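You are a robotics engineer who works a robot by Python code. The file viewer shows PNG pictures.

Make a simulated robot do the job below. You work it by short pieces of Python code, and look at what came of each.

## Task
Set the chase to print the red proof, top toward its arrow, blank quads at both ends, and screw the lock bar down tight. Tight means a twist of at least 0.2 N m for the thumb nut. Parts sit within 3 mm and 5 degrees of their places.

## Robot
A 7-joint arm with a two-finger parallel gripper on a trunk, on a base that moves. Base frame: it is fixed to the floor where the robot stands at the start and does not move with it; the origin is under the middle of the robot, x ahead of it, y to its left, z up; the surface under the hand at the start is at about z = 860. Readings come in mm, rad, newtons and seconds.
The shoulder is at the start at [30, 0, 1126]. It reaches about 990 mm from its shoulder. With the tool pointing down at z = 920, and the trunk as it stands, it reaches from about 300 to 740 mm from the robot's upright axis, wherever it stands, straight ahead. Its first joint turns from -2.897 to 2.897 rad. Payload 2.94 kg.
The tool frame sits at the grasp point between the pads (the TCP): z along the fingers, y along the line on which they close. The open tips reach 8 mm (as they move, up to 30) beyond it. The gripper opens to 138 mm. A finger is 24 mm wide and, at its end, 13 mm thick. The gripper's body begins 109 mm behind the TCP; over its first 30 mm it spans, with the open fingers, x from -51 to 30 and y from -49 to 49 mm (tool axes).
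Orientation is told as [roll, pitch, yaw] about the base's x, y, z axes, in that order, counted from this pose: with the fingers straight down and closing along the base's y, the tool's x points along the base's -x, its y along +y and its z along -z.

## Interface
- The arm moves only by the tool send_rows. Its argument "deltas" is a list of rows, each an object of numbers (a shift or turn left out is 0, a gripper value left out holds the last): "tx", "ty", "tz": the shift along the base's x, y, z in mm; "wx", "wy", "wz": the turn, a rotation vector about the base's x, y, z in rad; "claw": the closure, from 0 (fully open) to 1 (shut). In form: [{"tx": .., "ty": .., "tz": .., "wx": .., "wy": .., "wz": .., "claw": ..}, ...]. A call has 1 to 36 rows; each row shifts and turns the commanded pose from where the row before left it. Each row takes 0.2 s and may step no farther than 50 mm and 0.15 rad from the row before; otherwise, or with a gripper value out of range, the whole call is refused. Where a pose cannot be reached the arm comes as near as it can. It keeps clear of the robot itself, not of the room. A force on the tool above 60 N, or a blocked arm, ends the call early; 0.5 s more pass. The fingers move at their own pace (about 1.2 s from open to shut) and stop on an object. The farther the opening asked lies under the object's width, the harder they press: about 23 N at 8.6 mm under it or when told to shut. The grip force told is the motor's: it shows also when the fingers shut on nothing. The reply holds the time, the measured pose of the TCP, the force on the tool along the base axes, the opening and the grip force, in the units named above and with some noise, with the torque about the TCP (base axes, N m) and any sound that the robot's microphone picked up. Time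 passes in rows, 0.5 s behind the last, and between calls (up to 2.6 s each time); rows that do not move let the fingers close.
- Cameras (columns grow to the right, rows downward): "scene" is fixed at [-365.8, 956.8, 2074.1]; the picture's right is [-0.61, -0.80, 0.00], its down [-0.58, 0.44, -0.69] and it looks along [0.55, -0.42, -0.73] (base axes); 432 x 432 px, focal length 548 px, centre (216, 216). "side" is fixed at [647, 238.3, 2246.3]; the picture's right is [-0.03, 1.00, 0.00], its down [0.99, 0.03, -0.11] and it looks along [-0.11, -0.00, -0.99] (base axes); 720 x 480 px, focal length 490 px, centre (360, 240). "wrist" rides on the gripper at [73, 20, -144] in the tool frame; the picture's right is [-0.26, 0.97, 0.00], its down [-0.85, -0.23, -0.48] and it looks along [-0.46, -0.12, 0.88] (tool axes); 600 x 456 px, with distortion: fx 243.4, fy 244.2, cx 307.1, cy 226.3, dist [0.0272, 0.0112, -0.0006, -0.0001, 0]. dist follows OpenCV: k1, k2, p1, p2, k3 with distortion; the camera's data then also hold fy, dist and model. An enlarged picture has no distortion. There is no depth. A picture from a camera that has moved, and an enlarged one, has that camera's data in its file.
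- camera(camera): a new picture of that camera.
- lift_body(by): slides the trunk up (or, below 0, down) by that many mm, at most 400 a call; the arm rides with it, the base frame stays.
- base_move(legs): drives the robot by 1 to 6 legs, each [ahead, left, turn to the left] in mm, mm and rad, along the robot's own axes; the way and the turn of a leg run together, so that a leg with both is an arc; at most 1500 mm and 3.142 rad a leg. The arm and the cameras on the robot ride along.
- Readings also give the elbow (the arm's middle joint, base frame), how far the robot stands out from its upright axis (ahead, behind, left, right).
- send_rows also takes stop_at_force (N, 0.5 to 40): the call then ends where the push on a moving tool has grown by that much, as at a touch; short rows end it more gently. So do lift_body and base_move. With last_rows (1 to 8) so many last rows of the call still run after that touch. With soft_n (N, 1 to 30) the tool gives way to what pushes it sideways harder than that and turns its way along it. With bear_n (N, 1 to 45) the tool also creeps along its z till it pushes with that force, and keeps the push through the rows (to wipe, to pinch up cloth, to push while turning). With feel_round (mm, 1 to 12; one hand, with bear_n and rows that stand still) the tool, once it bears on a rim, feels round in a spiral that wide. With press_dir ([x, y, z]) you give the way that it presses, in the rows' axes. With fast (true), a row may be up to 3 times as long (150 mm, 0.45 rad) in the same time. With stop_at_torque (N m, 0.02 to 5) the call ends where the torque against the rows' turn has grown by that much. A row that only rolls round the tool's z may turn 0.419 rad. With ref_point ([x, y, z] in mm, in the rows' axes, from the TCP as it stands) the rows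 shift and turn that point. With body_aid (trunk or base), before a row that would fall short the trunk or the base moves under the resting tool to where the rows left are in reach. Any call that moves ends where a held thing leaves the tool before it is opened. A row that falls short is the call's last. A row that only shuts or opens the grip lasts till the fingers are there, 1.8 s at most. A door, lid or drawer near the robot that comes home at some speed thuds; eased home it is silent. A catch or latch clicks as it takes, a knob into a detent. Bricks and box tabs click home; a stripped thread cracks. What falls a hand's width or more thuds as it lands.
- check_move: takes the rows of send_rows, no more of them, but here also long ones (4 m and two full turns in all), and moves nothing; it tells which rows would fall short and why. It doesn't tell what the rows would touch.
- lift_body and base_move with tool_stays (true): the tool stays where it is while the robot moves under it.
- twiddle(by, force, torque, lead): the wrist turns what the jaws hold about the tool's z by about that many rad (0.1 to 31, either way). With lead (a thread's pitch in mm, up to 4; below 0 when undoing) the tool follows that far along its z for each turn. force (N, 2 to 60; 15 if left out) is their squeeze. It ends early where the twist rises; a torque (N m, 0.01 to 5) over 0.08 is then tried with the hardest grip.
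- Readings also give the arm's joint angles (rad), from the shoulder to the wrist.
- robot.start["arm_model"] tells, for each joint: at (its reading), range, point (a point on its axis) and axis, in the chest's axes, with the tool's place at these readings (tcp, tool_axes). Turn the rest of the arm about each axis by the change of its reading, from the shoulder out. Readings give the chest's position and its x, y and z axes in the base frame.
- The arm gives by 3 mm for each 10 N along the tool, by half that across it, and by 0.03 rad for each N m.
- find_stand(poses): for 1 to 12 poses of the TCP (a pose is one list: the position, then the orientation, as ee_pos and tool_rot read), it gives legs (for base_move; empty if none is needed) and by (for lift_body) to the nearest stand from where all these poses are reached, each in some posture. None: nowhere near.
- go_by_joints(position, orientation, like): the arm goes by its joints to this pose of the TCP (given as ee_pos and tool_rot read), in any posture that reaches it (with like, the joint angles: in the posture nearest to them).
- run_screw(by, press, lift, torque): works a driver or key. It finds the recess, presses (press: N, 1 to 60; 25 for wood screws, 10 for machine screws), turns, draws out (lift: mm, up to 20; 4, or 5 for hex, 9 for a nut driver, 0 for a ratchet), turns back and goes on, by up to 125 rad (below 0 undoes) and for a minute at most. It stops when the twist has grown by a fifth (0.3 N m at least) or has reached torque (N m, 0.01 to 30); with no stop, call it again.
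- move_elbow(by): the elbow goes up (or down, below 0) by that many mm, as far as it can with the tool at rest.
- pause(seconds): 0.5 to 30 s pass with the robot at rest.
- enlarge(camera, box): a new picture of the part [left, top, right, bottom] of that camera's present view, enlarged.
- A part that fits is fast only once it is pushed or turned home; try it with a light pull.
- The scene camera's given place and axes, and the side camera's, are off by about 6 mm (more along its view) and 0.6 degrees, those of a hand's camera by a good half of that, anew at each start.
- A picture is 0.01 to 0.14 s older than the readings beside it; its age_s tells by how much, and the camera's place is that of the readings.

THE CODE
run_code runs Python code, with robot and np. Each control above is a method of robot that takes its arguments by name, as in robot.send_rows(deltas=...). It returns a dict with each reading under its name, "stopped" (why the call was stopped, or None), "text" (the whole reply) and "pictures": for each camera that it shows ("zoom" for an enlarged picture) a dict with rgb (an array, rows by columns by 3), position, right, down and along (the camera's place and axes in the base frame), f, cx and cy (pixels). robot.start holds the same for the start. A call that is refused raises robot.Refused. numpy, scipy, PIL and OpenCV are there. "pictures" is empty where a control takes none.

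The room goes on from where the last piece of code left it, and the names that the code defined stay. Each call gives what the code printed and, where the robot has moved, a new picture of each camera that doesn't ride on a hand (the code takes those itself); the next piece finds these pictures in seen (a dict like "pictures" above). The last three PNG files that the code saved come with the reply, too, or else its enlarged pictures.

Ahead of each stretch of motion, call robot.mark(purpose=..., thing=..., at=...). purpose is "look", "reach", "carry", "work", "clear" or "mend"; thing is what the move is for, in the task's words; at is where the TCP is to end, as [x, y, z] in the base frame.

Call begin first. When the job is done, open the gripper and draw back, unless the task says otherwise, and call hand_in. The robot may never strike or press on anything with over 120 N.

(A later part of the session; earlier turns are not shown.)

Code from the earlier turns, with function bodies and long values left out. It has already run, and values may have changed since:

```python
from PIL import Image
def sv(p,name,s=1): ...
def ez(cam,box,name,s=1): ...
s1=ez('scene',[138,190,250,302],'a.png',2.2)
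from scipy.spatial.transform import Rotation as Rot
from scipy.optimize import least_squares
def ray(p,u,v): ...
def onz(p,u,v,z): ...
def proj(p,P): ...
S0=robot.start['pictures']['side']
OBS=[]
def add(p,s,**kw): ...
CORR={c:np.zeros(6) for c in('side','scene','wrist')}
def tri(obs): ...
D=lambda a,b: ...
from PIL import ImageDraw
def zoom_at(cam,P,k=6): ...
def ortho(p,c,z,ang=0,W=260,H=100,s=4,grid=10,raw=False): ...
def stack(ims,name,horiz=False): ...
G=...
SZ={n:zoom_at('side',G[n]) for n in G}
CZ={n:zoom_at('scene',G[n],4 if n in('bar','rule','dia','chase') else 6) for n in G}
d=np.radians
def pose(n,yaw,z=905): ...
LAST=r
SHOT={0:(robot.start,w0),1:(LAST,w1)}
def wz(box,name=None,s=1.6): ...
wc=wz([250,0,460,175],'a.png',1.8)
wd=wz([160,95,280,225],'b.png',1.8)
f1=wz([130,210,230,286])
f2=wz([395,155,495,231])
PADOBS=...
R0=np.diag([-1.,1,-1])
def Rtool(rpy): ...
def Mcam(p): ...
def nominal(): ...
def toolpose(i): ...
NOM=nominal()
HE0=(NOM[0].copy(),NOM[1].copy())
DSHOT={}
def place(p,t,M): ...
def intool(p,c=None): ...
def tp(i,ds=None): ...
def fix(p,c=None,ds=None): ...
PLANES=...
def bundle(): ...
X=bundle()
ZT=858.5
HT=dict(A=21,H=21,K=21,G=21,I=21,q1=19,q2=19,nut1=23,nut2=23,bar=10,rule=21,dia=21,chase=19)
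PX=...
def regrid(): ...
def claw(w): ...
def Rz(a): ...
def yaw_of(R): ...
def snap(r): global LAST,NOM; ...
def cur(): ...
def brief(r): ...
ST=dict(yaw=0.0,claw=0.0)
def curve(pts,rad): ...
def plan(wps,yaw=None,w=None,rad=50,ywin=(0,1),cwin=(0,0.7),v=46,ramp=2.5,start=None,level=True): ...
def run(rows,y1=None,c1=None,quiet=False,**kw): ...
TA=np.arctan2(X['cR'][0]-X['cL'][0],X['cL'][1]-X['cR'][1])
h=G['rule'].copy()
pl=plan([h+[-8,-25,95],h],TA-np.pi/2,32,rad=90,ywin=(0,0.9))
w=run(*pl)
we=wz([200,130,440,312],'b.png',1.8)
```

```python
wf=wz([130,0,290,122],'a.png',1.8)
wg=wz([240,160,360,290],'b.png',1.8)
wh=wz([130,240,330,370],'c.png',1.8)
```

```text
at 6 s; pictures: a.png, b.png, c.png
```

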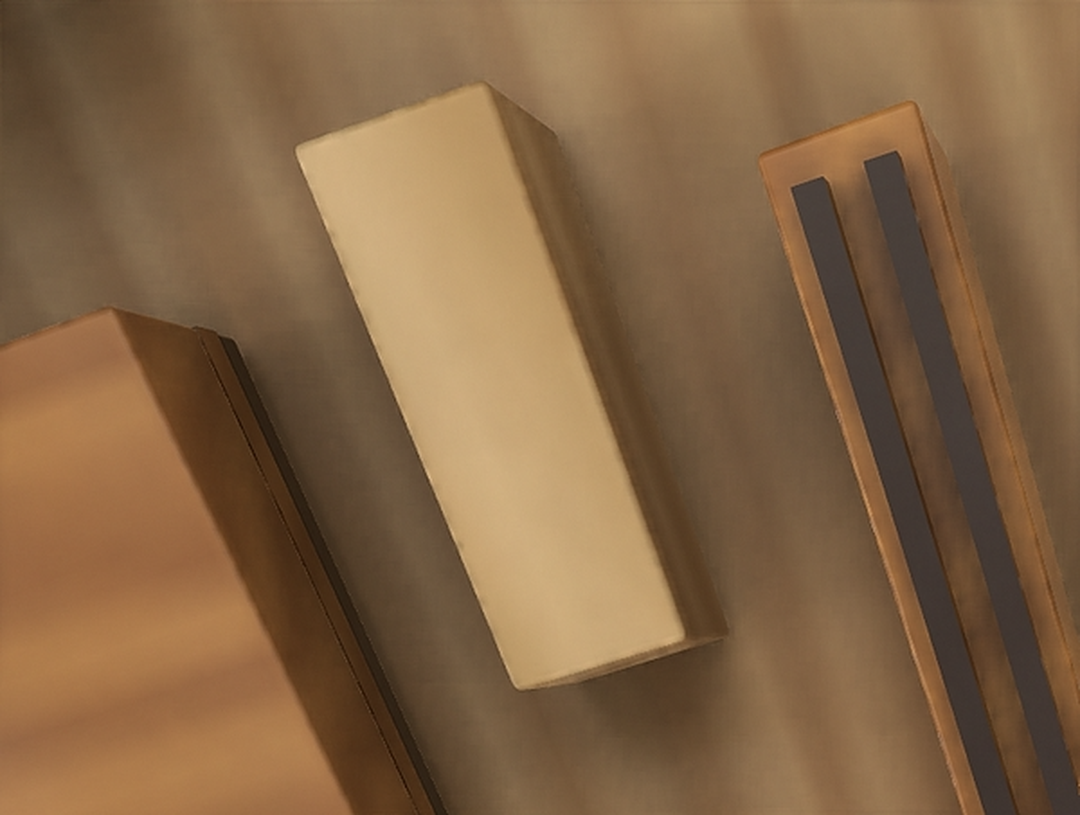

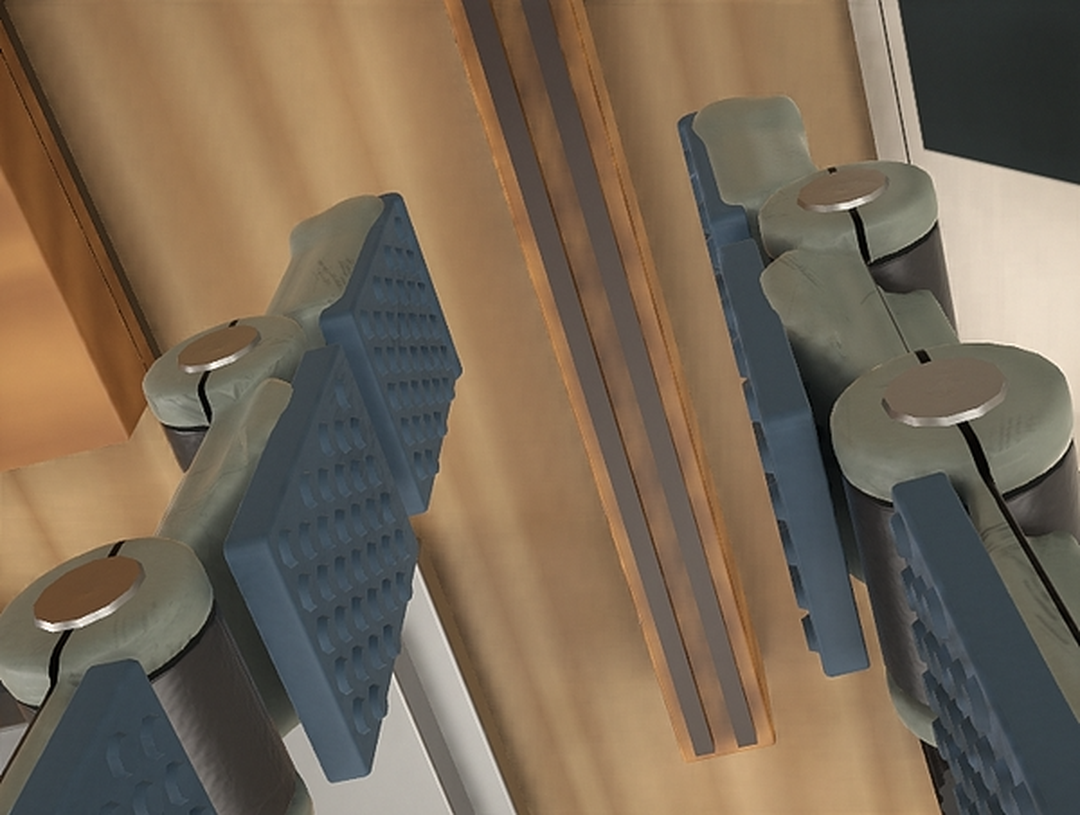

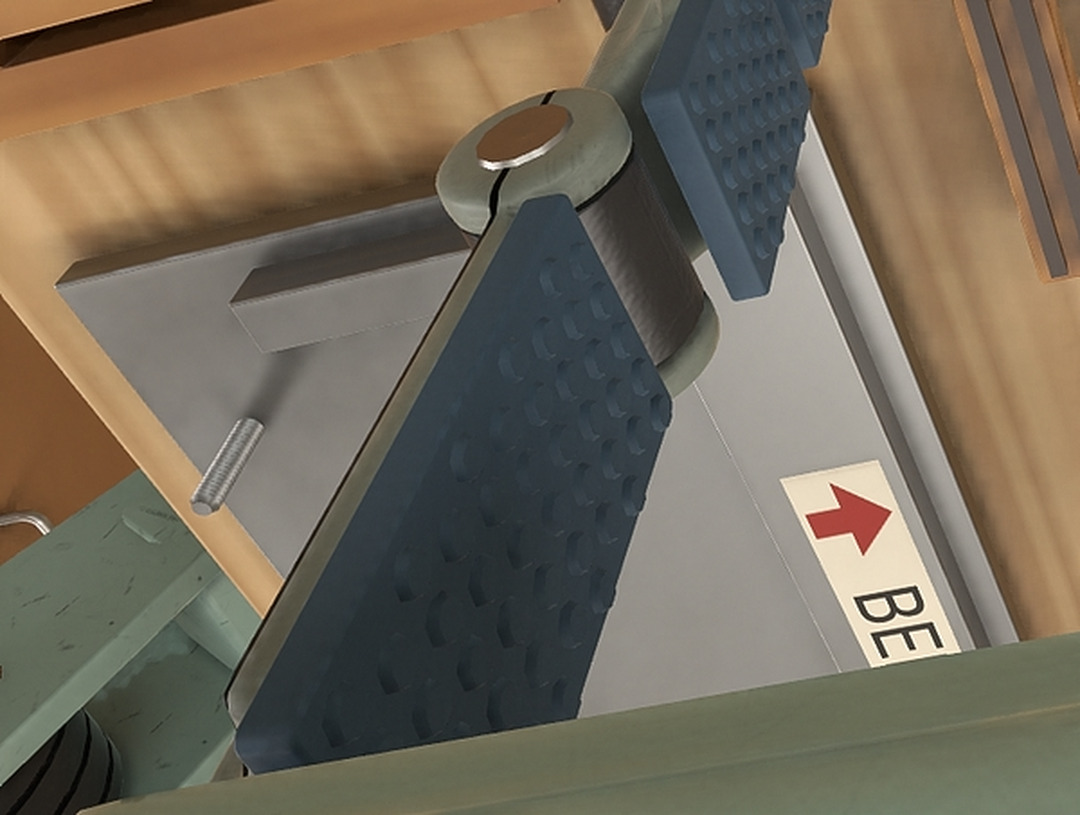

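```python
sv(SZ['rule'],'a.png',1.6); sv(CZ['rule'],'b.png',2.4)
```

```text
at 6 s; pictures: a.png, b.png
```

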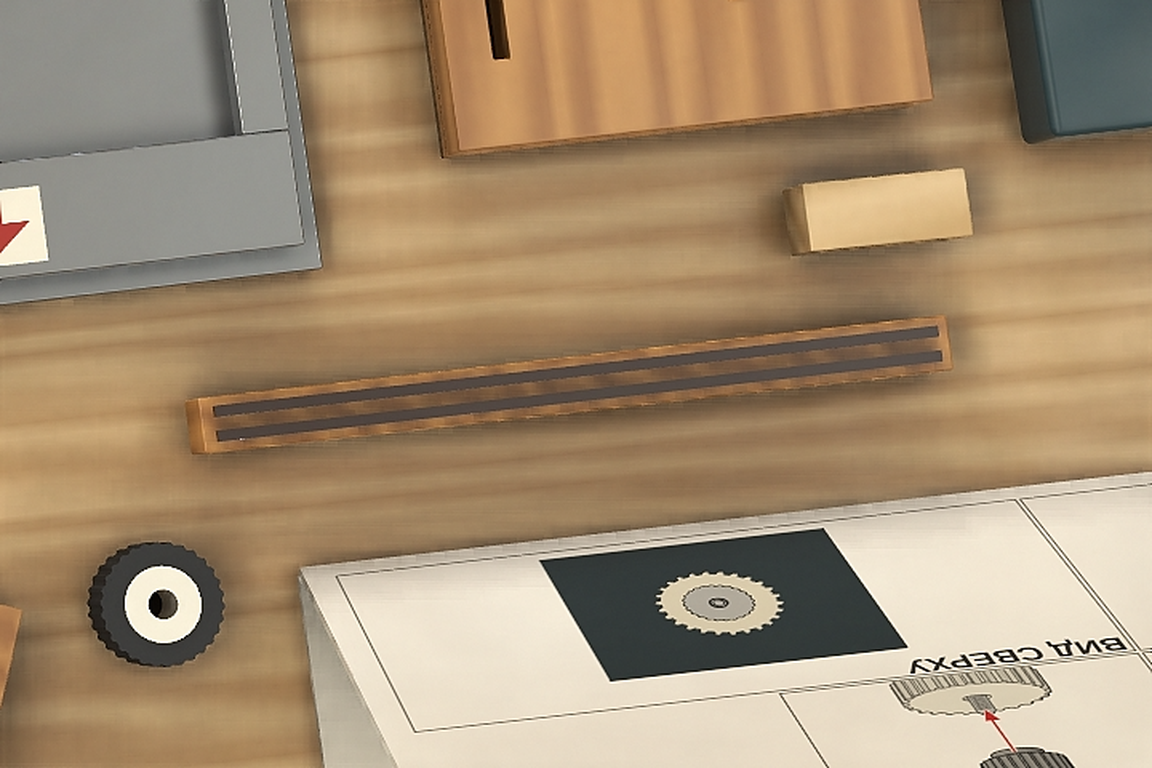

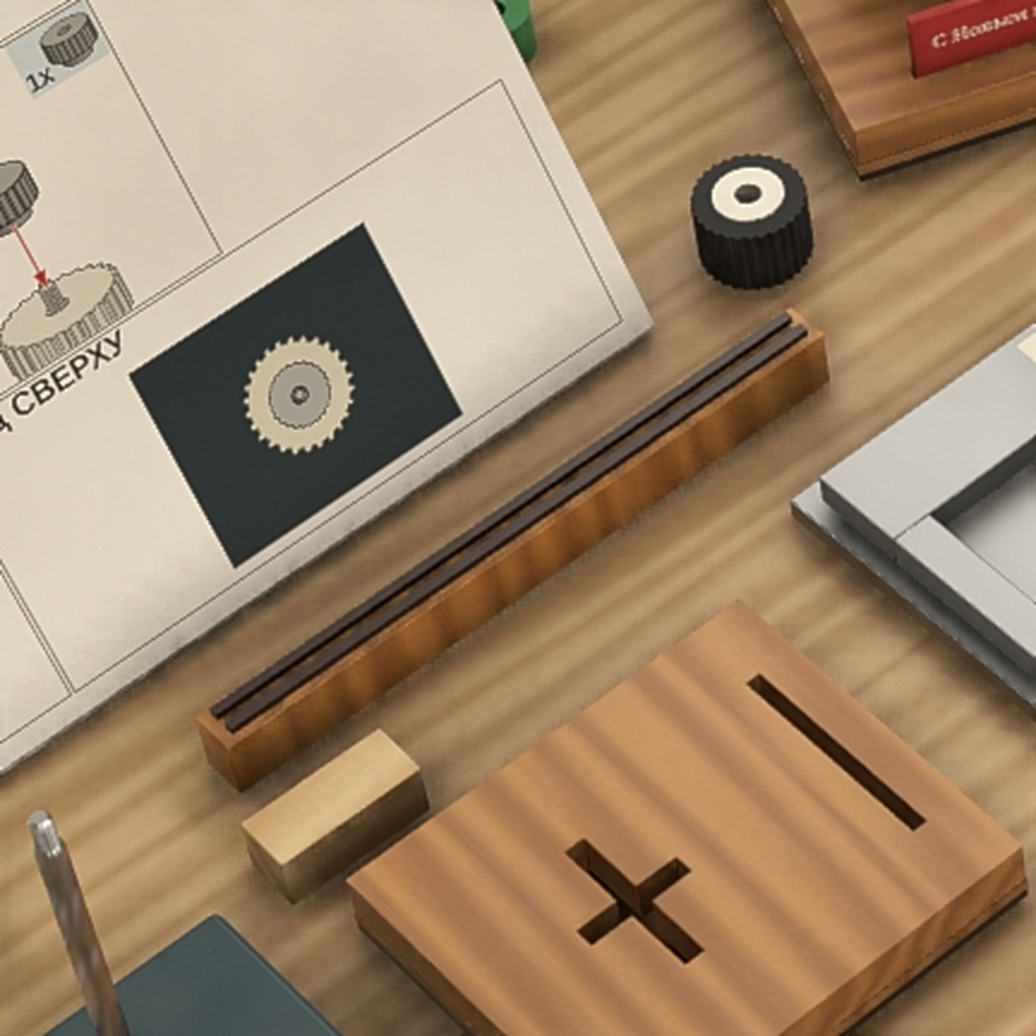

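```python
add(SZ['rule'],1.6,q21=(802,184),q22=(963,168),q23=(973,235),q24=(810,251),r1=(202,398),r2=(945,316),r3=(953,369),r4=(207,452),g2=(938,325.5),g1=(213,407),g4=(217,441),b4=(610,682),gear=(719,603),blk=(933,99))
add(CZ['rule'],2.4,q21=(421,767),q22=(282,866),q23=(240,826),q24=(379,729),r1=(824,335),r2=(231,751),r3=(198,720),r4=(794,308),b4=(362,222),gear=(299,395),blk=(346,879))
add(wf,1.8,q22=(294,148),q23=(486,81),q24=(686,640),q21=(515,691),r2=(757,156),r3=(915,99),g2=(791,187),blk=(111,307))
add(wg,1.8,r1=(686,762),r4=(775,744),g1=(697,755),g4=(757,744))
add(we,1.8,b4=(1043,314),gear=(830,20))
add(wh,1.8,pNL=(55,288),rLo=(230,304),rLi=(264,353),sL=(203,505),arrow=(892,512))
PADOBS+=[(wg,(400/1.8,192/1.8),(1,-1,0)),(wg,(464/1.8,372/1.8),(-1,-1,0)),(wg,(428/1.8,513/1.8),(-1,-1,1)),(wg,(677/1.8,119/1.8),(1,1,0))]
PLANES[-1]+=['q21','q22','q23','q24']; PLANES[4]+=['r1','r2','r3','r4']; PLANES.append(['g1','g2','g4'])
X=bundle()
for n in ['cR','cL','rRi','rLi','sR','sL','pNL','A2b','A1','n1','n2','r1','r2','r3','r4','g1','g2','q21']: print(n,X[n])
print('inner',D('cR','cL'),D('rRi','rLi'),'rail',D('cR','rRi'),D('cL','rLi'),'studs',D('sR','sL'))
for a in('A','H','K','q1','q2','r'): print(a,[D(a+str(i+1),a+str((i+1)%4+1)) for i in range(4)],np.mean([X[a+str(i+1)] for i in range(4)],0))
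print(cur()[0])
def onx(p,u,v,x):
    o,dd=ray(intool(p),u,v); return o+dd*(x-o[0])/dd[0]
print('outer finger',onx(wg,797/1.8,102/1.8,12),onx(wg,806/1.8,135/1.8,12),onx(wg,814/1.8,165/1.8,11),onx(wg,936/1.8,200/1.8,13),onx(wg,290/1.8,235/1.8,12))
```

```text
side [-6.71 -2.44 -1.93] [ 0.11 -0.03  0.14]
scene [ 4.7   0.77 -5.45] [-0.22  0.14  0.13]
wrist [3.44 4.67 9.95] [ 0.29 -0.17  0.05]
shot 0 [ 0.18 -0.1   0.09] [-0.3  -1.37 -0.51]
shot 1 [-0.3   0.12 -0.16] [-0.81  0.96 -0.01]
shot 2 [0.13 0.02 0.06] [ 0.01 -0.42  0.63]
pads [11.81 33.38  8.02  0.22 28.41  0.22]
rms 0.7530523019727937 3.32715626930617
cR [536.17 273.92 878.67]
cL [505.4  494.53 878.69]
rRi [457.05 263.35 878.67]
rLi [426.49 483.67 878.67]
sR [430.35 286.18 889.39]
sL [406.96 454.31 889.36]
pNL [382.09 497.47 867.74]
A2b [429.03 170.7  859.56]
A1 [434.44 135.8  880.16]
n1 [537.76  32.33 882.51]
n2 [ 590.62 -544.19  882.5 ]
r1 [583.32 482.3  880.17]
r2 [554.05 698.54 880.12]
r3 [569.54 700.66 880.12]
r4 [598.53 483.99 880.13]
g1 [585.54 485.47 882.49]
g2 [557.05 695.43 882.5 ]
q21 [516.39 658.18 878.09]
inner 222.75 222.42 rail 79.83 79.66 studs 169.75
A [35.34, 47.2, 35.09, 47.08] [455.12 156.84 880.14]
H [35.66, 47.67, 35.57, 47.25] [507.89  86.78 880.15]
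K [47.21, 35.53, 47.02, 35.06] [526.69 176.28 880.15]
q1 [19.75, 47.68, 19.4, 47.42] [596.66  59.85 878.07]
q2 [47.52, 19.68, 47.6, 19.62] [523.28 682.92 878.07]
r [218.21, 15.63, 218.59, 15.31] [576.36 591.37 880.14]
[578.23 590.19 941.83]
outer finger [12.   29.12 22.06] [12.   28.71 11.17] [11.   28.52  5.02] [ 13.    36.57 -15.68] [ 12.   -28.17  22.31]
at 6 s; pictures: none, as the robot has not moved
```

```python
ZT=859.6; regrid()
rows,y1,c1=plan([[576.4,591.4,902]],d(-82.3),v=25,ramp=1.5)
w=run(rows+[{},{'claw':1.0}],y1)
wi=wz([240,160,360,290],'a.png',1.8)
def ov(p,c,z,ang,W,H,s,rects=(),pts=(),grid=5,polys=()):
    """rectified view with outlines; rects: (centre xy, angle, depth, width)"""
    im=ortho(p,c,z,ang,W,H,s,grid); dr=ImageDraw.Draw(im,'RGBA'); Ri=Rz(-ang)[:2,:2]
    def uv(P): q=Ri@(np.array(P[:2])-np.array(c[:2])); return ((W/2-q[1])*s-.5,(H/2-q[0])*s-.5)
    for cc,a,L,Wd in rects:
        cs=[np.array(cc[:2])+Rz(a)[:2,:2]@[i*L/2,j*Wd/2] for i,j in((1,1),(1,-1),(-1,-1),(-1,1),(1,1))]
        dr.line([uv(q) for q in cs],fill=(0,255,0,200))
    for pl_ in polys: dr.line([uv(q) for q in pl_],fill=(255,0,255,200))
    for P in pts:
        u,v=uv(P); dr.line([u-6,v,u+6,v],fill=(255,0,0,255)); dr.line([u,v-6,u,v+6],fill=(255,0,0,255))
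    return im
wj=wz([150,0,450,330])
t,R=cur(); ov(wj,t,880.1,yaw_of(R)+np.pi/2,240,50,5,[(t,yaw_of(R)+np.pi/2,15.4,218.4)],[t],10).save('b.png')
```

```text
6 rows t 8.1 tcp [576.78 591.54 902.64] rpy(deg) [ -0.11   0.09 -82.31] F [-0.3, 0.0, -0.1] M [0.01, -0.01, 0.03] w 15.8 gf 22.5 stop None
   mean force: [0.1, -0.08, 0.08]
   joint angles: [-0.925, 1.089, 0.152, 0.843, -0.14, 1.22, 2.478]
   elbow: [401.5, 298.2, 1263.2]
   joints allow a turn about the tool's z of: [0.698, -5.76]
at 8 s; pictures: scene, side, a.png, b.png
```

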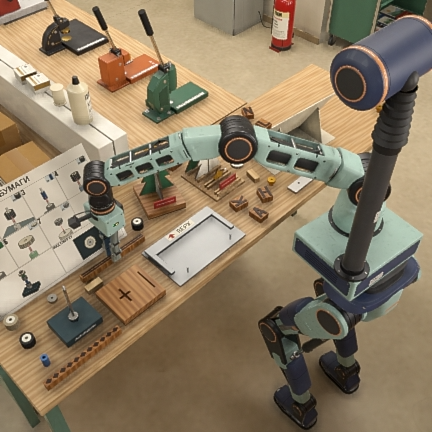

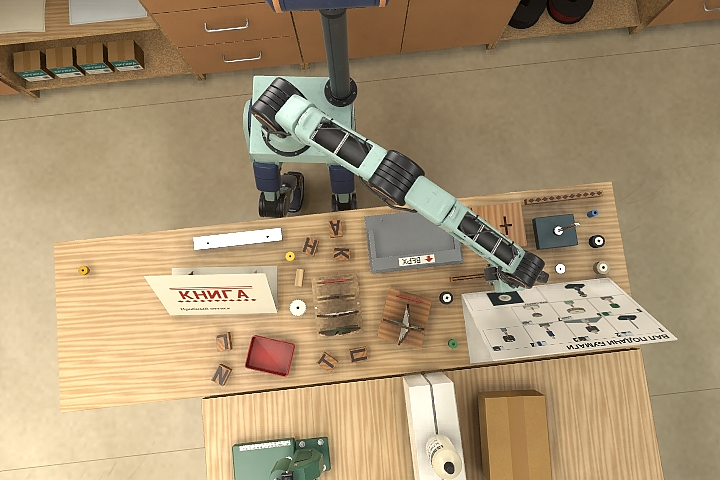

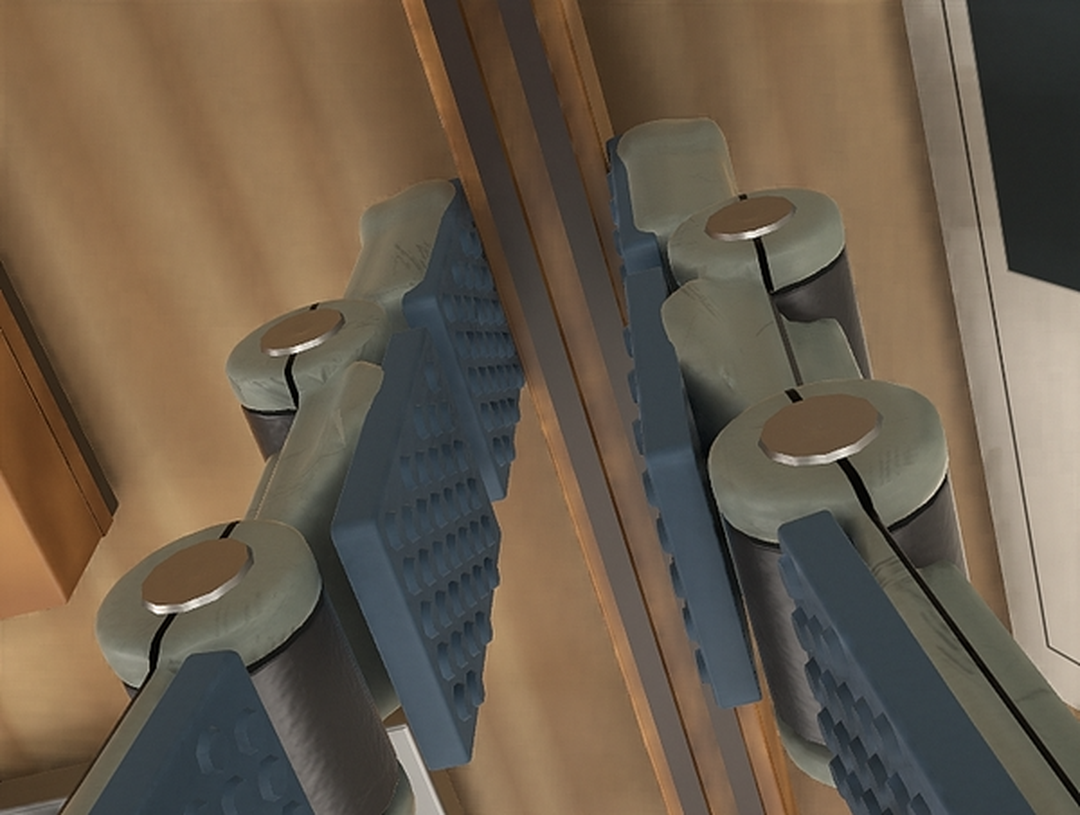

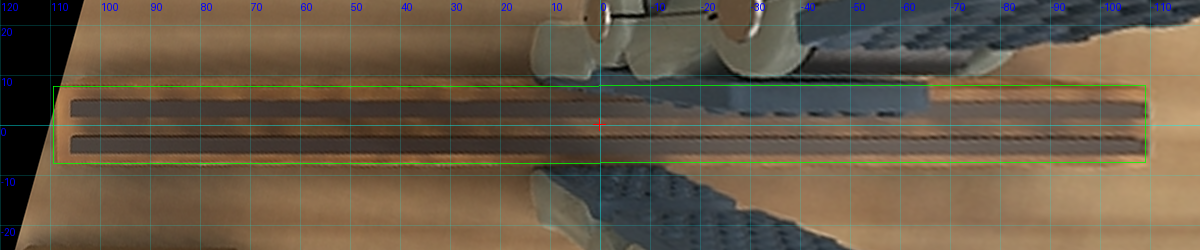

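```python
def chase():
    global O,TA,EU,EV
    O=(X['cR']+X['cL'])/2; a=X['cL']-X['cR']+X['rLi']-X['rRi']+X['pNL']-X['pNR']; TA=np.arctan2(-a[0],a[1])
    EU=np.array([np.cos(TA),np.sin(TA),0]); EV=np.array([-np.sin(TA),np.cos(TA),0]); print('O',O,'TA',np.degrees(TA))
def CH(u,v,z): P=O+u*EU+v*EV; P[2]=z; return P
def UV(P): return np.array([(P-O)@EU,(P-O)@EV,P[2]])
chase(); print(UV(X['sR']),UV(X['sL']),UV(X['rRi']),UV(X['rLi']),X['blk'])
print('tip at 15.8',onx(wi,607/1.8,144/1.8,11.8))
t,R=cur(); h=CH(-11,0,929)
robot.mark(purpose='carry',thing='double rule',at=list(CH(-8,0,910.5)))
w=run(*plan([t+[0,0,55],h+[0,0,28],h],TA-np.pi/2,rad=28,v=38))
sv(w,'a.png',1.6)
wk=wz([100,0,340,182],'b.png',1.8); wl=wz([200,210,400,362],'c.png',1.8)
```

```text
O [520.79 384.22 878.68] TA 7.913635273473333
[-103.08  -84.65  889.39] [-103.09   85.09  889.36] [ -79.78 -110.94  878.67] [-79.71 111.48 878.67] [491.36 694.77 884.34]
tip at 15.8 [11.8   8.24 25.42]
10 rows t 10.6 tcp [510.1  382.64 929.28] rpy(deg) [ -0.09   0.09 -82.31] F [0.4, -0.5, 0.3] M [-0.02, 0.02, -0.01] w 15.8 gf 22.9 stop None
   joint angles: [-0.714, 0.494, 0.176, 1.885, -0.115, 0.775, 2.388]
   elbow: [353.1, 168.9, 1427.2]
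   joints allow a turn about the tool's z of: [1.571, -6.109]
at 11 s; pictures: scene, side, a.png, b.png, c.png
```

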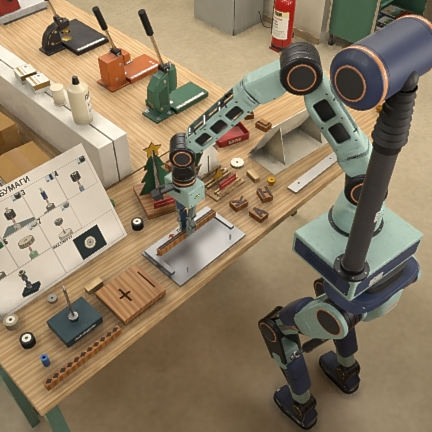

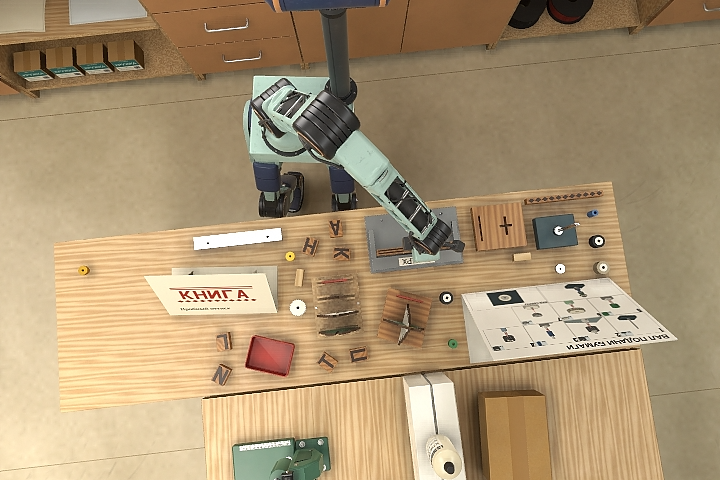

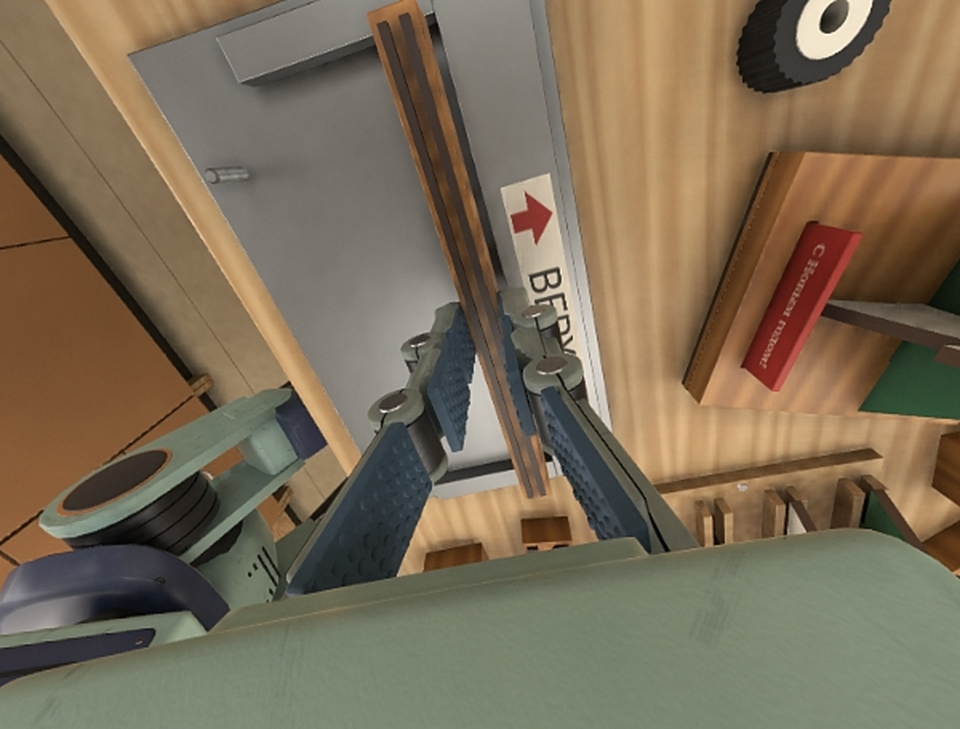

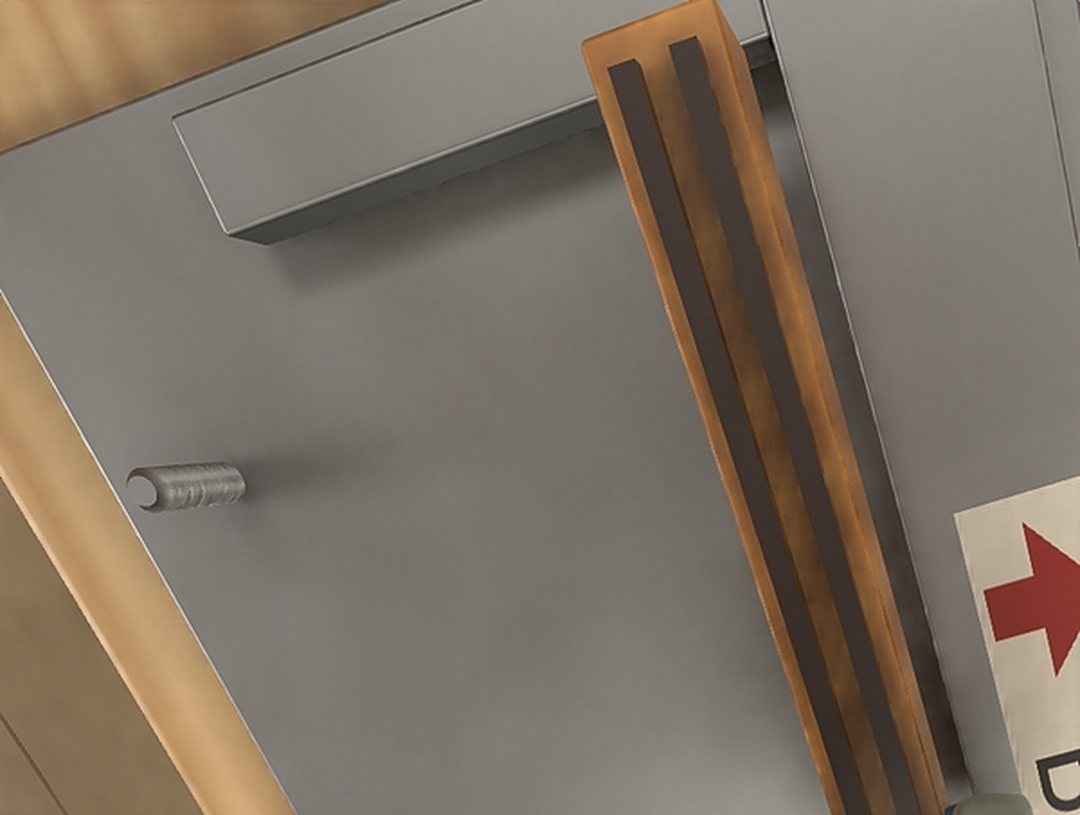

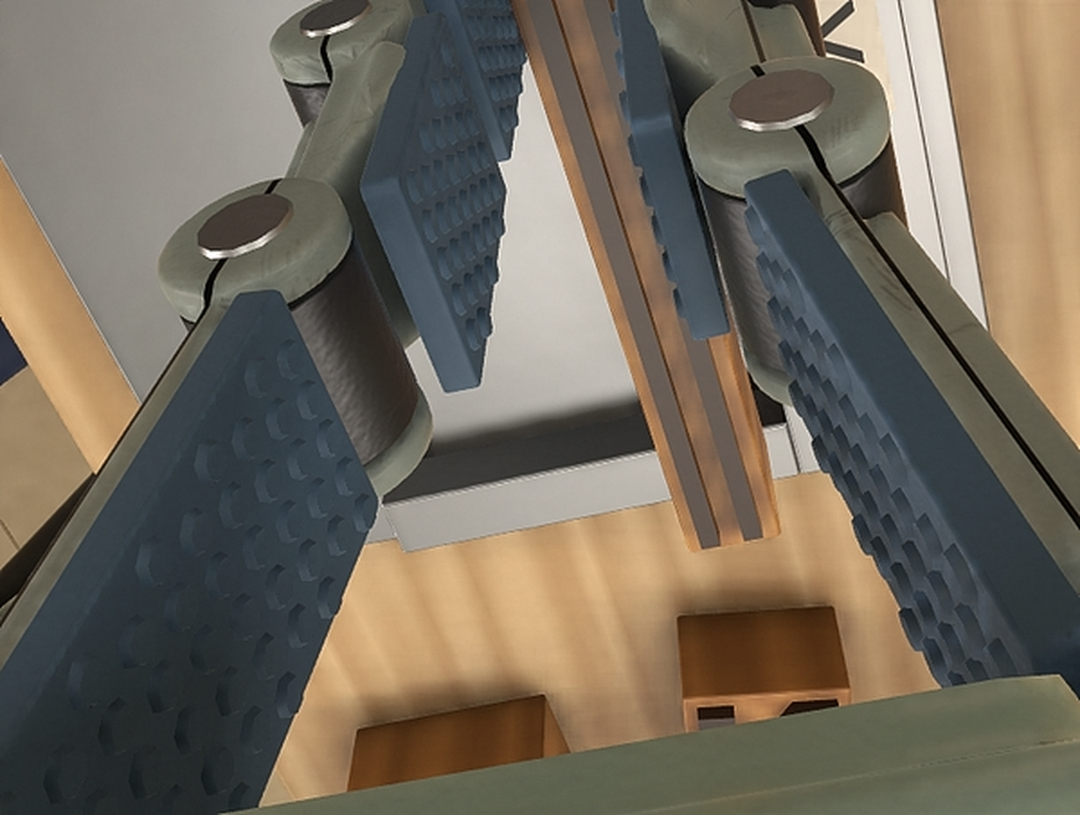

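```python
q=fix(wk); q2_=fix(wl)
for n,p,uv in(('rLo',q,(172,119)),('rLi',q,(226,236)),('cL',q,(771,37)),('sL',q,(141,490)),('rRo',q2_,(405,552)),('rRi',q2_,(386,505)),('cR',q2_,(787,422))):
    print(n,UV(onz(p,uv[0]/1.8,uv[1]/1.8,X[n][2])),UV(X[n]))
add(wk,1.8,rLo=(172,119),rLi=(226,236),cL=(771,37),sL=(141,490)); add(wl,1.8,rRo=(405,552),rRi=(386,505),cR=(787,422),K2b=(678,616),K2=(682,698),K3=(851,688))
X=bundle(); chase()
print(UV(X['sR']),UV(X['sL']),UV(X['rRi']),UV(X['rLi']),UV(X['cL']),UV(X['pNL']),X['A2b'])
q=fix(wk); q2_=fix(wl); t,R=cur(); zt=t[2]-902.6+880.1
print('tcp',UV(t)); print([UV(onz(p,u/1.8,v/1.8,zt)) for p,u,v in((q,581,44),(q2_,691,551),(q2_,780,535))])
```

```text
rLo [-79.03 124.11 878.67] [-79.64 124.9  878.67]
rLi [-79.25 110.7  878.67] [-79.71 111.48 878.67]
cL [  1.05 110.43 878.69] [ -0.05 111.37 878.69]
sL [-102.85   84.55  889.36] [-103.09   85.09  889.36]
rRo [ -79.27 -124.99  878.65] [ -79.8  -124.38  878.65]
rRi [ -78.62 -111.89  878.67] [ -79.78 -110.94  878.67]
cR [   0.73 -111.75  878.67] [   0.05 -111.37  878.67]
side [-6.93 -2.39 -2.29] [ 0.09 -0.04  0.11]
scene [ 5.22  0.83 -5.7 ] [-0.22  0.12  0.11]
wrist [ 3.24  4.37 10.03] [ 0.18 -0.11  0.03]
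shot 0 [ 0.28 -0.24  0.02] [-0.73 -1.11 -0.7 ]
shot 1 [-0.2   0.01 -0.03] [-1.18  0.79  0.03]
shot 2 [ 0.39 -0.19  0.06] [-0.08 -0.36  0.91]
shot 4 [-0.45  0.64 -0.06] [-0.16 -0.57  0.22]
pads [11.81 33.29  8.03  0.19 28.29  0.21]
rms 0.7755383859976708 3.2337929530236353
O [521.21 384.   878.3 ] TA 7.9391635674881
[-103.31  -84.61  889.14] [-103.41   85.28  889.13] [ -79.85 -111.06  878.31] [-79.99 111.54 878.31] [  0.07 111.35 878.31] [-122.03  131.39  867.34] [429.43 170.28 858.71]
tcp [-11.55   0.89 929.22]
[array([-18.88, 109.38, 906.72]), array([ -19.92, -108.61,  906.72]), array([  -4.66, -108.91,  906.72])]
at 11 s; pictures: none, as the robot has not moved
```

```python
rows,y1,c1=plan([CH(-11,0.5,912),CH(-8.3,0.5,910.6)],TA-np.pi/2,rad=2,v=5,ramp=1)
w=run(rows+[{},{}],y1,stop_at_force=6)
print(UV(cur()[0]))
def chaseview(p,z,s=4.5,rects=(),c=None,W=260,H=130):
    fr=[[CH(-80,111.35,0),CH(0,111.35,0),CH(0,-111.35,0),CH(-80,-111.35,0)]]
    return ov(p,CH(-55,0,0) if c is None else c,z,TA,W,H,s,rects,[],10,fr)
wj=wz([60,0,420,330],'b.png',1.8)
chaseview(wj,887.9,rects=[(CH(-8,0,0),TA,15.6,218.4)]).save('a.png')
```

```text
7 rows t 12.2 tcp [510.21 382.08 912.56] rpy(deg) [ -0.16   0.08 -81.79] F [0.8, -0.2, 0.4] M [-0.06, 0.02, -0.02] w 15.8 gf 23.4 stop stopped in row 6: the force on the tool changed by as much as was asked; the commanded pose now lies on the row's line, as far along as the tool got
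   joint angles: [-0.719, 0.525, 0.169, 1.89, -0.122, 0.737, 2.382]
   elbow: [356.1, 174.5, 1420.1]
   joints allow a turn about the tool's z of: [1.571, -6.109]
   stopped in row 6: the force on the tool changed by as much as was asked; the commanded pose now lies on the row's line, as far along as the tool got
[-11.17  -0.38 912.56]
at 12 s; pictures: scene, side, b.png, a.png
```

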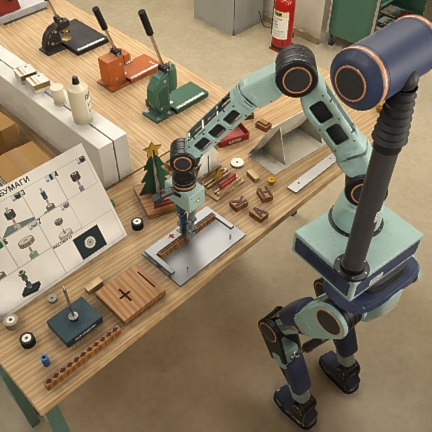

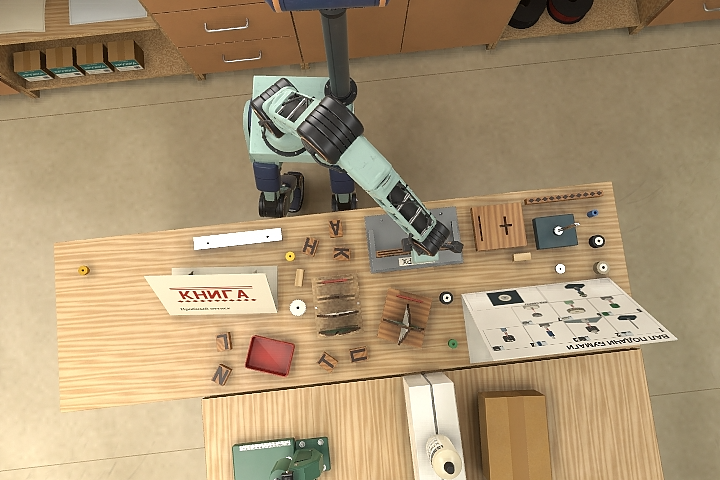

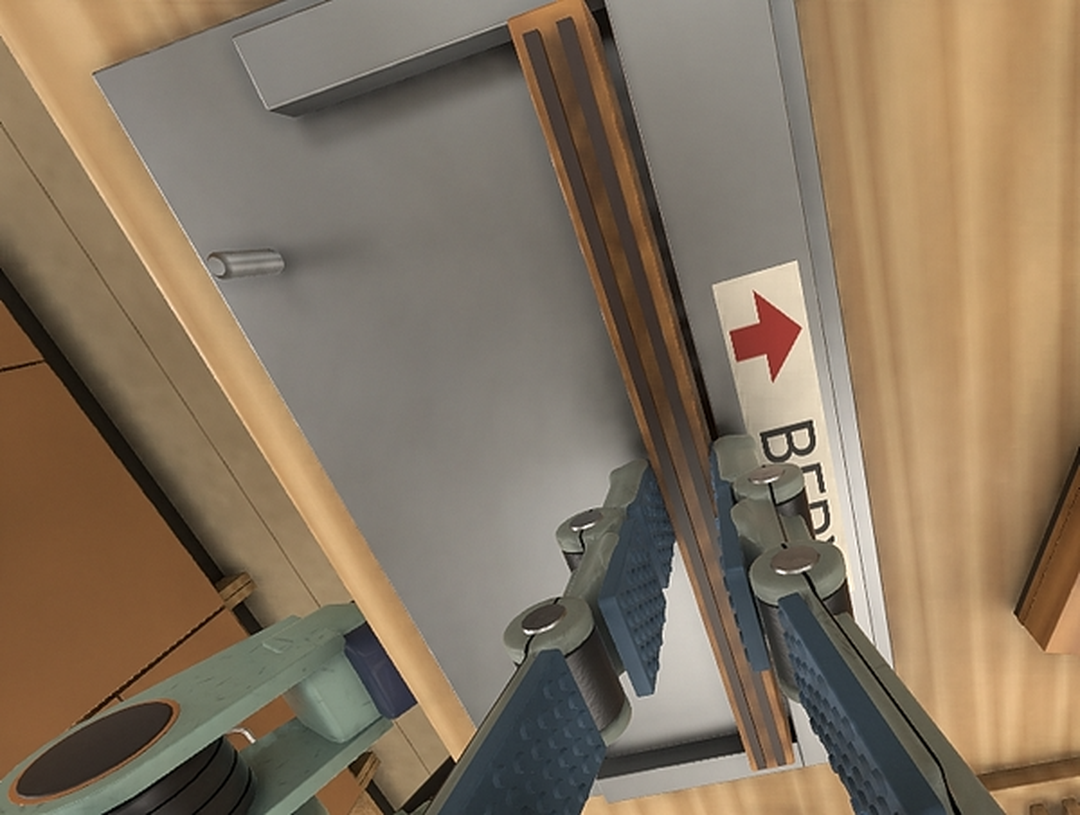

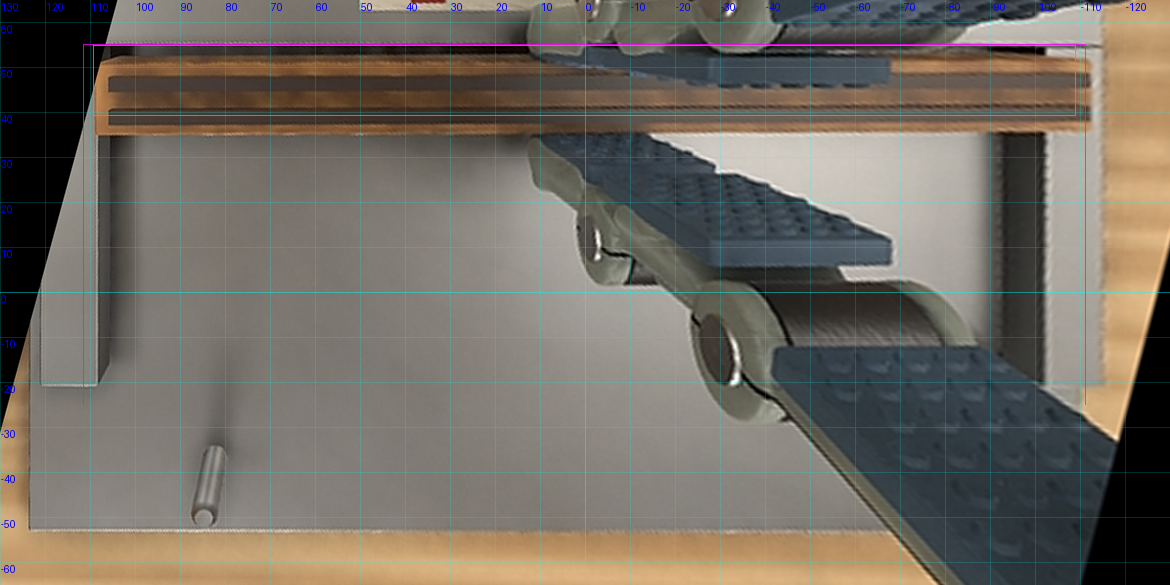

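```python
za=zoom_at('scene',CH(-10,50,880)); zb=zoom_at('scene',CH(-10,-60,880))
stack([Image.fromarray(z['rgb']).resize((800,800),Image.LANCZOS) for z in(za,zb)],'a.png',True)
def reg(obs,apply=True):
    """fit this shot's tool pose to known points; obs: (pic, scale, name, u, v)"""
    i=obs[0][0]['shot']
    def res(ds):
        return np.r_[np.concatenate([(proj(fix(p,None,ds),X[n])-[u/s,v/s])/0.6 for p,s,n,u,v in obs]),ds[:3]/0.6,ds[3:]/0.0015]
    s=least_squares(res,np.zeros(6),x_scale='jac'); print('reg',s.x[:3],s.x[3:]*1000,'max res',np.abs(s.fun).max())
    if apply: DSHOT[i]=s.x
reg([(wj,1.8,'pNL',92,72),(wj,1.8,'rLo',233,39),(wj,1.8,'rLi',268,110),(wj,1.8,'sL',215,266),(wj,1.8,'arrow',802,328),(wj,1.8,'rRo',609,803),(wj,1.8,'cR',791,743)])
print(UV(cur()[0]))
wi2=wz([240,160,360,290],'b.png',1.8)
print(np.abs(wi2['rgb'].astype(float)-wi['rgb']).mean())
```

```text
reg [0.93 0.88 0.03] [-0.28 -0.4   2.94] max res 4.921374441307952
[-10.12   0.37 912.58]
27.782967868530783
at 12 s; pictures: a.png, b.png
```

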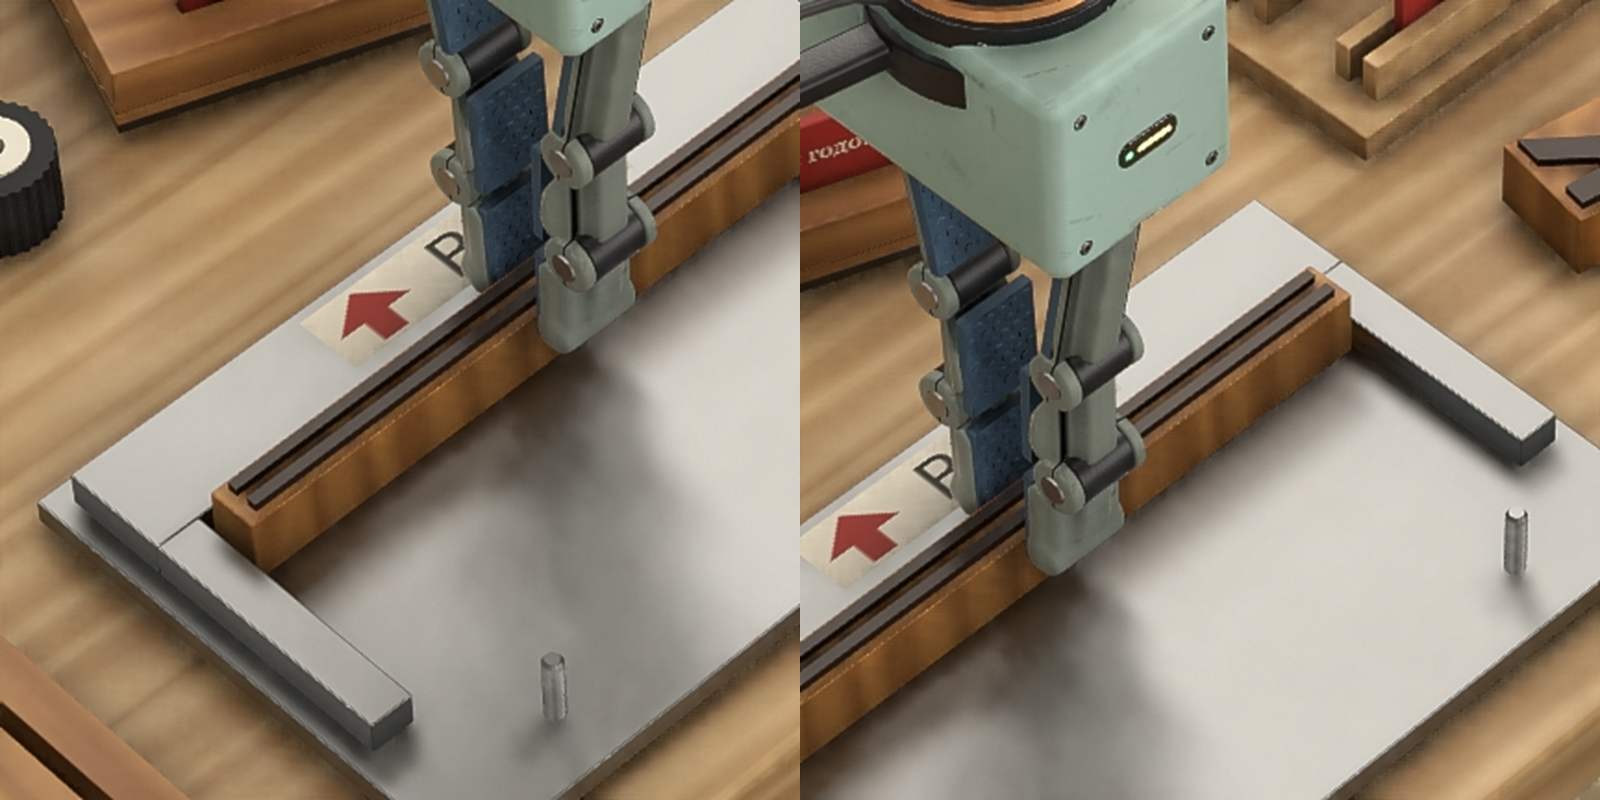

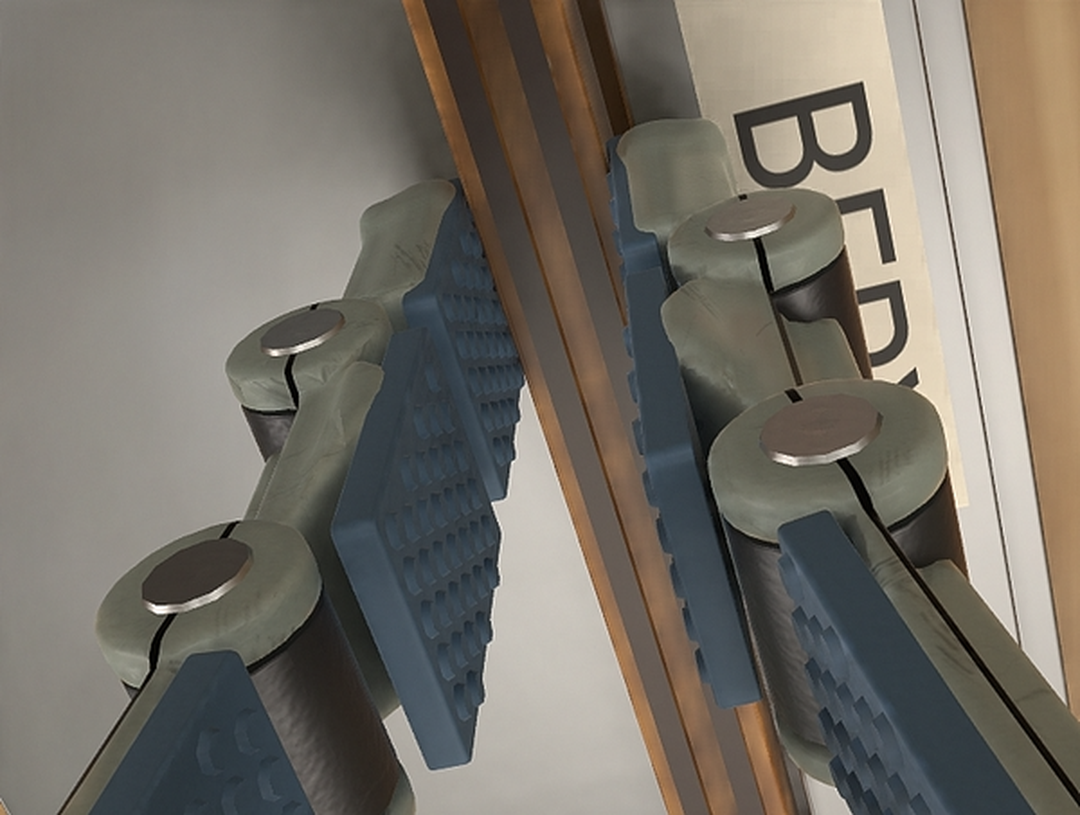

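```python
def wat(P,k=5):
    w=SHOT[max(SHOT)][1]; u,v=proj(fix(w),P); bw,bh=600/k,456/k
    l=np.clip(u-bw/2,0,600-bw); t=np.clip(v-bh/2,0,456-bh); return wz([l,t,l+bw,t+bh])
def spots(items,s=14,W=20):
    ims=[]
    for P in items:
        P=X[P] if isinstance(P,str) else P
        ims.append(ov(wat(P),P,P[2],TA,W,W,s,[],[P],2))
    return ims
DSHOT.pop(max(SHOT)); t,R=cur(); zt=t[2]-902.64+879.9
a=spots(['rLi','sL','arrow','rRo']); b=spots([CH(-11,105,zt),CH(-11,-105,zt),CH(0,60,878.3),'cR'])
stack(a,'a.png',True); stack(b,'b.png',True)
zc=fix(za); 
def vh(p,s,top,bot,z):
    P=onz(p,top[0]/s,top[1]/s,z); o,dd=ray(p,bot[0]/s,bot[1]/s); k=((P-o)[:2]@dd[:2])/(dd[:2]@dd[:2]); return z-(o+k*dd)[2]
print('rail',vh(zc,800/432,(373,728),(373,752),878.3),'plate',vh(zc,800/432,(38,506),(39,521),867.3),vh(fix(s1),2.2,(360,815),(361,826),867.3))
```

```text
rail 9.652654250534397 plate 5.985499350209693 5.95127427244779
at 12 s; pictures: a.png, b.png
```

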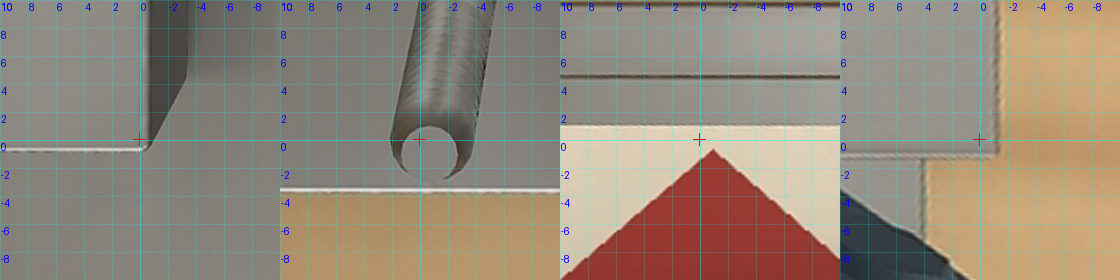

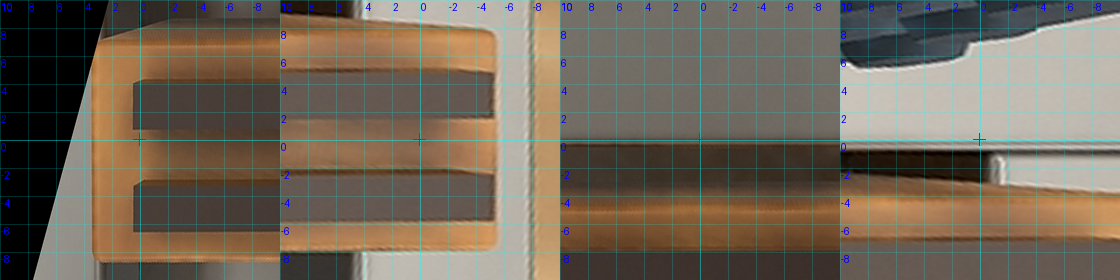

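```python
def rel(du=0,dv=0,dz=0,dyaw=0,w=None):
    p=du*EU+dv*EV+[0,0,dz]; r=dict(tx=float(p[0]),ty=float(p[1]),tz=float(p[2]),wz=float(dyaw))
    if w is not None: r['claw']=claw(w)
    return r
ZT=859.3; regrid()
w=run([rel(1.3,0,-0.2,d(-0.2)),rel(1.2,0,-0.3),{},{},rel(w=24)])
t,R=cur(); h=G['I'].copy(); h[2]=938
pl=plan([t+[0,0,110],[585,70,1090],[760,-110,1085],h+[-4,0,62],h],d(-24.8),52,rad=[70,110,90,35],ywin=(0.06,0.8),cwin=(0.08,0.5))
ck=robot.check_move(deltas=pl[0])['text']; print(h,ck)
if ck.startswith('every'):
    robot.mark(purpose='reach',thing='sort И',at=[h[0],h[1],901])
    w=run(*pl)
    def look(P,z,ang,L,Wd,k=3.2,name='a.png',S=70,s=12):
        p=wat(np.array([P[0],P[1],z]),k); im=ov(p,P,z,ang,S,S,s,[(P,ang,L,Wd)],[P],5)
        if name: im.save(name)
        return im
    look(h,880,d(-24.8),47.4,35.4); sv(w,'b.png',1.5)
```

```text
5 rows t 13.5 tcp [512.67 383.14 912.06] rpy(deg) [ -0.25   0.03 -81.85] F [0.8, 0.0, 0.0] M [0.0, -0.02, -0.02] w 24.4 gf 0.1 stop None
   mean force: [-0.1, 0.26, 0.5]
   joint angles: [-0.717, 0.534, 0.168, 1.881, -0.122, 0.74, 2.379]
   elbow: [360.8, 172.3, 1423.2]
   joints allow a turn about the tool's z of: [1.571, -6.109]
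[ 867.82 -143.35  938.  ] every row is in reach
22 rows t 18.5 tcp [ 867.69 -143.41  936.91] rpy(deg) [  0.1    0.17 -24.9 ] F [-0.1, 1.1, -0.5] M [0.0, -0.03, -0.01] w 52.6 gf 0.0 stop None
   joint angles: [0.227, 1.119, -0.084, 0.675, 0.08, 1.349, 0.152]
   elbow: [534.1, -51.7, 1253.1]
   joints allow a turn about the tool's z of: [2.967, -3.316]
at 18 s; pictures: scene, side, a.png, b.png
```

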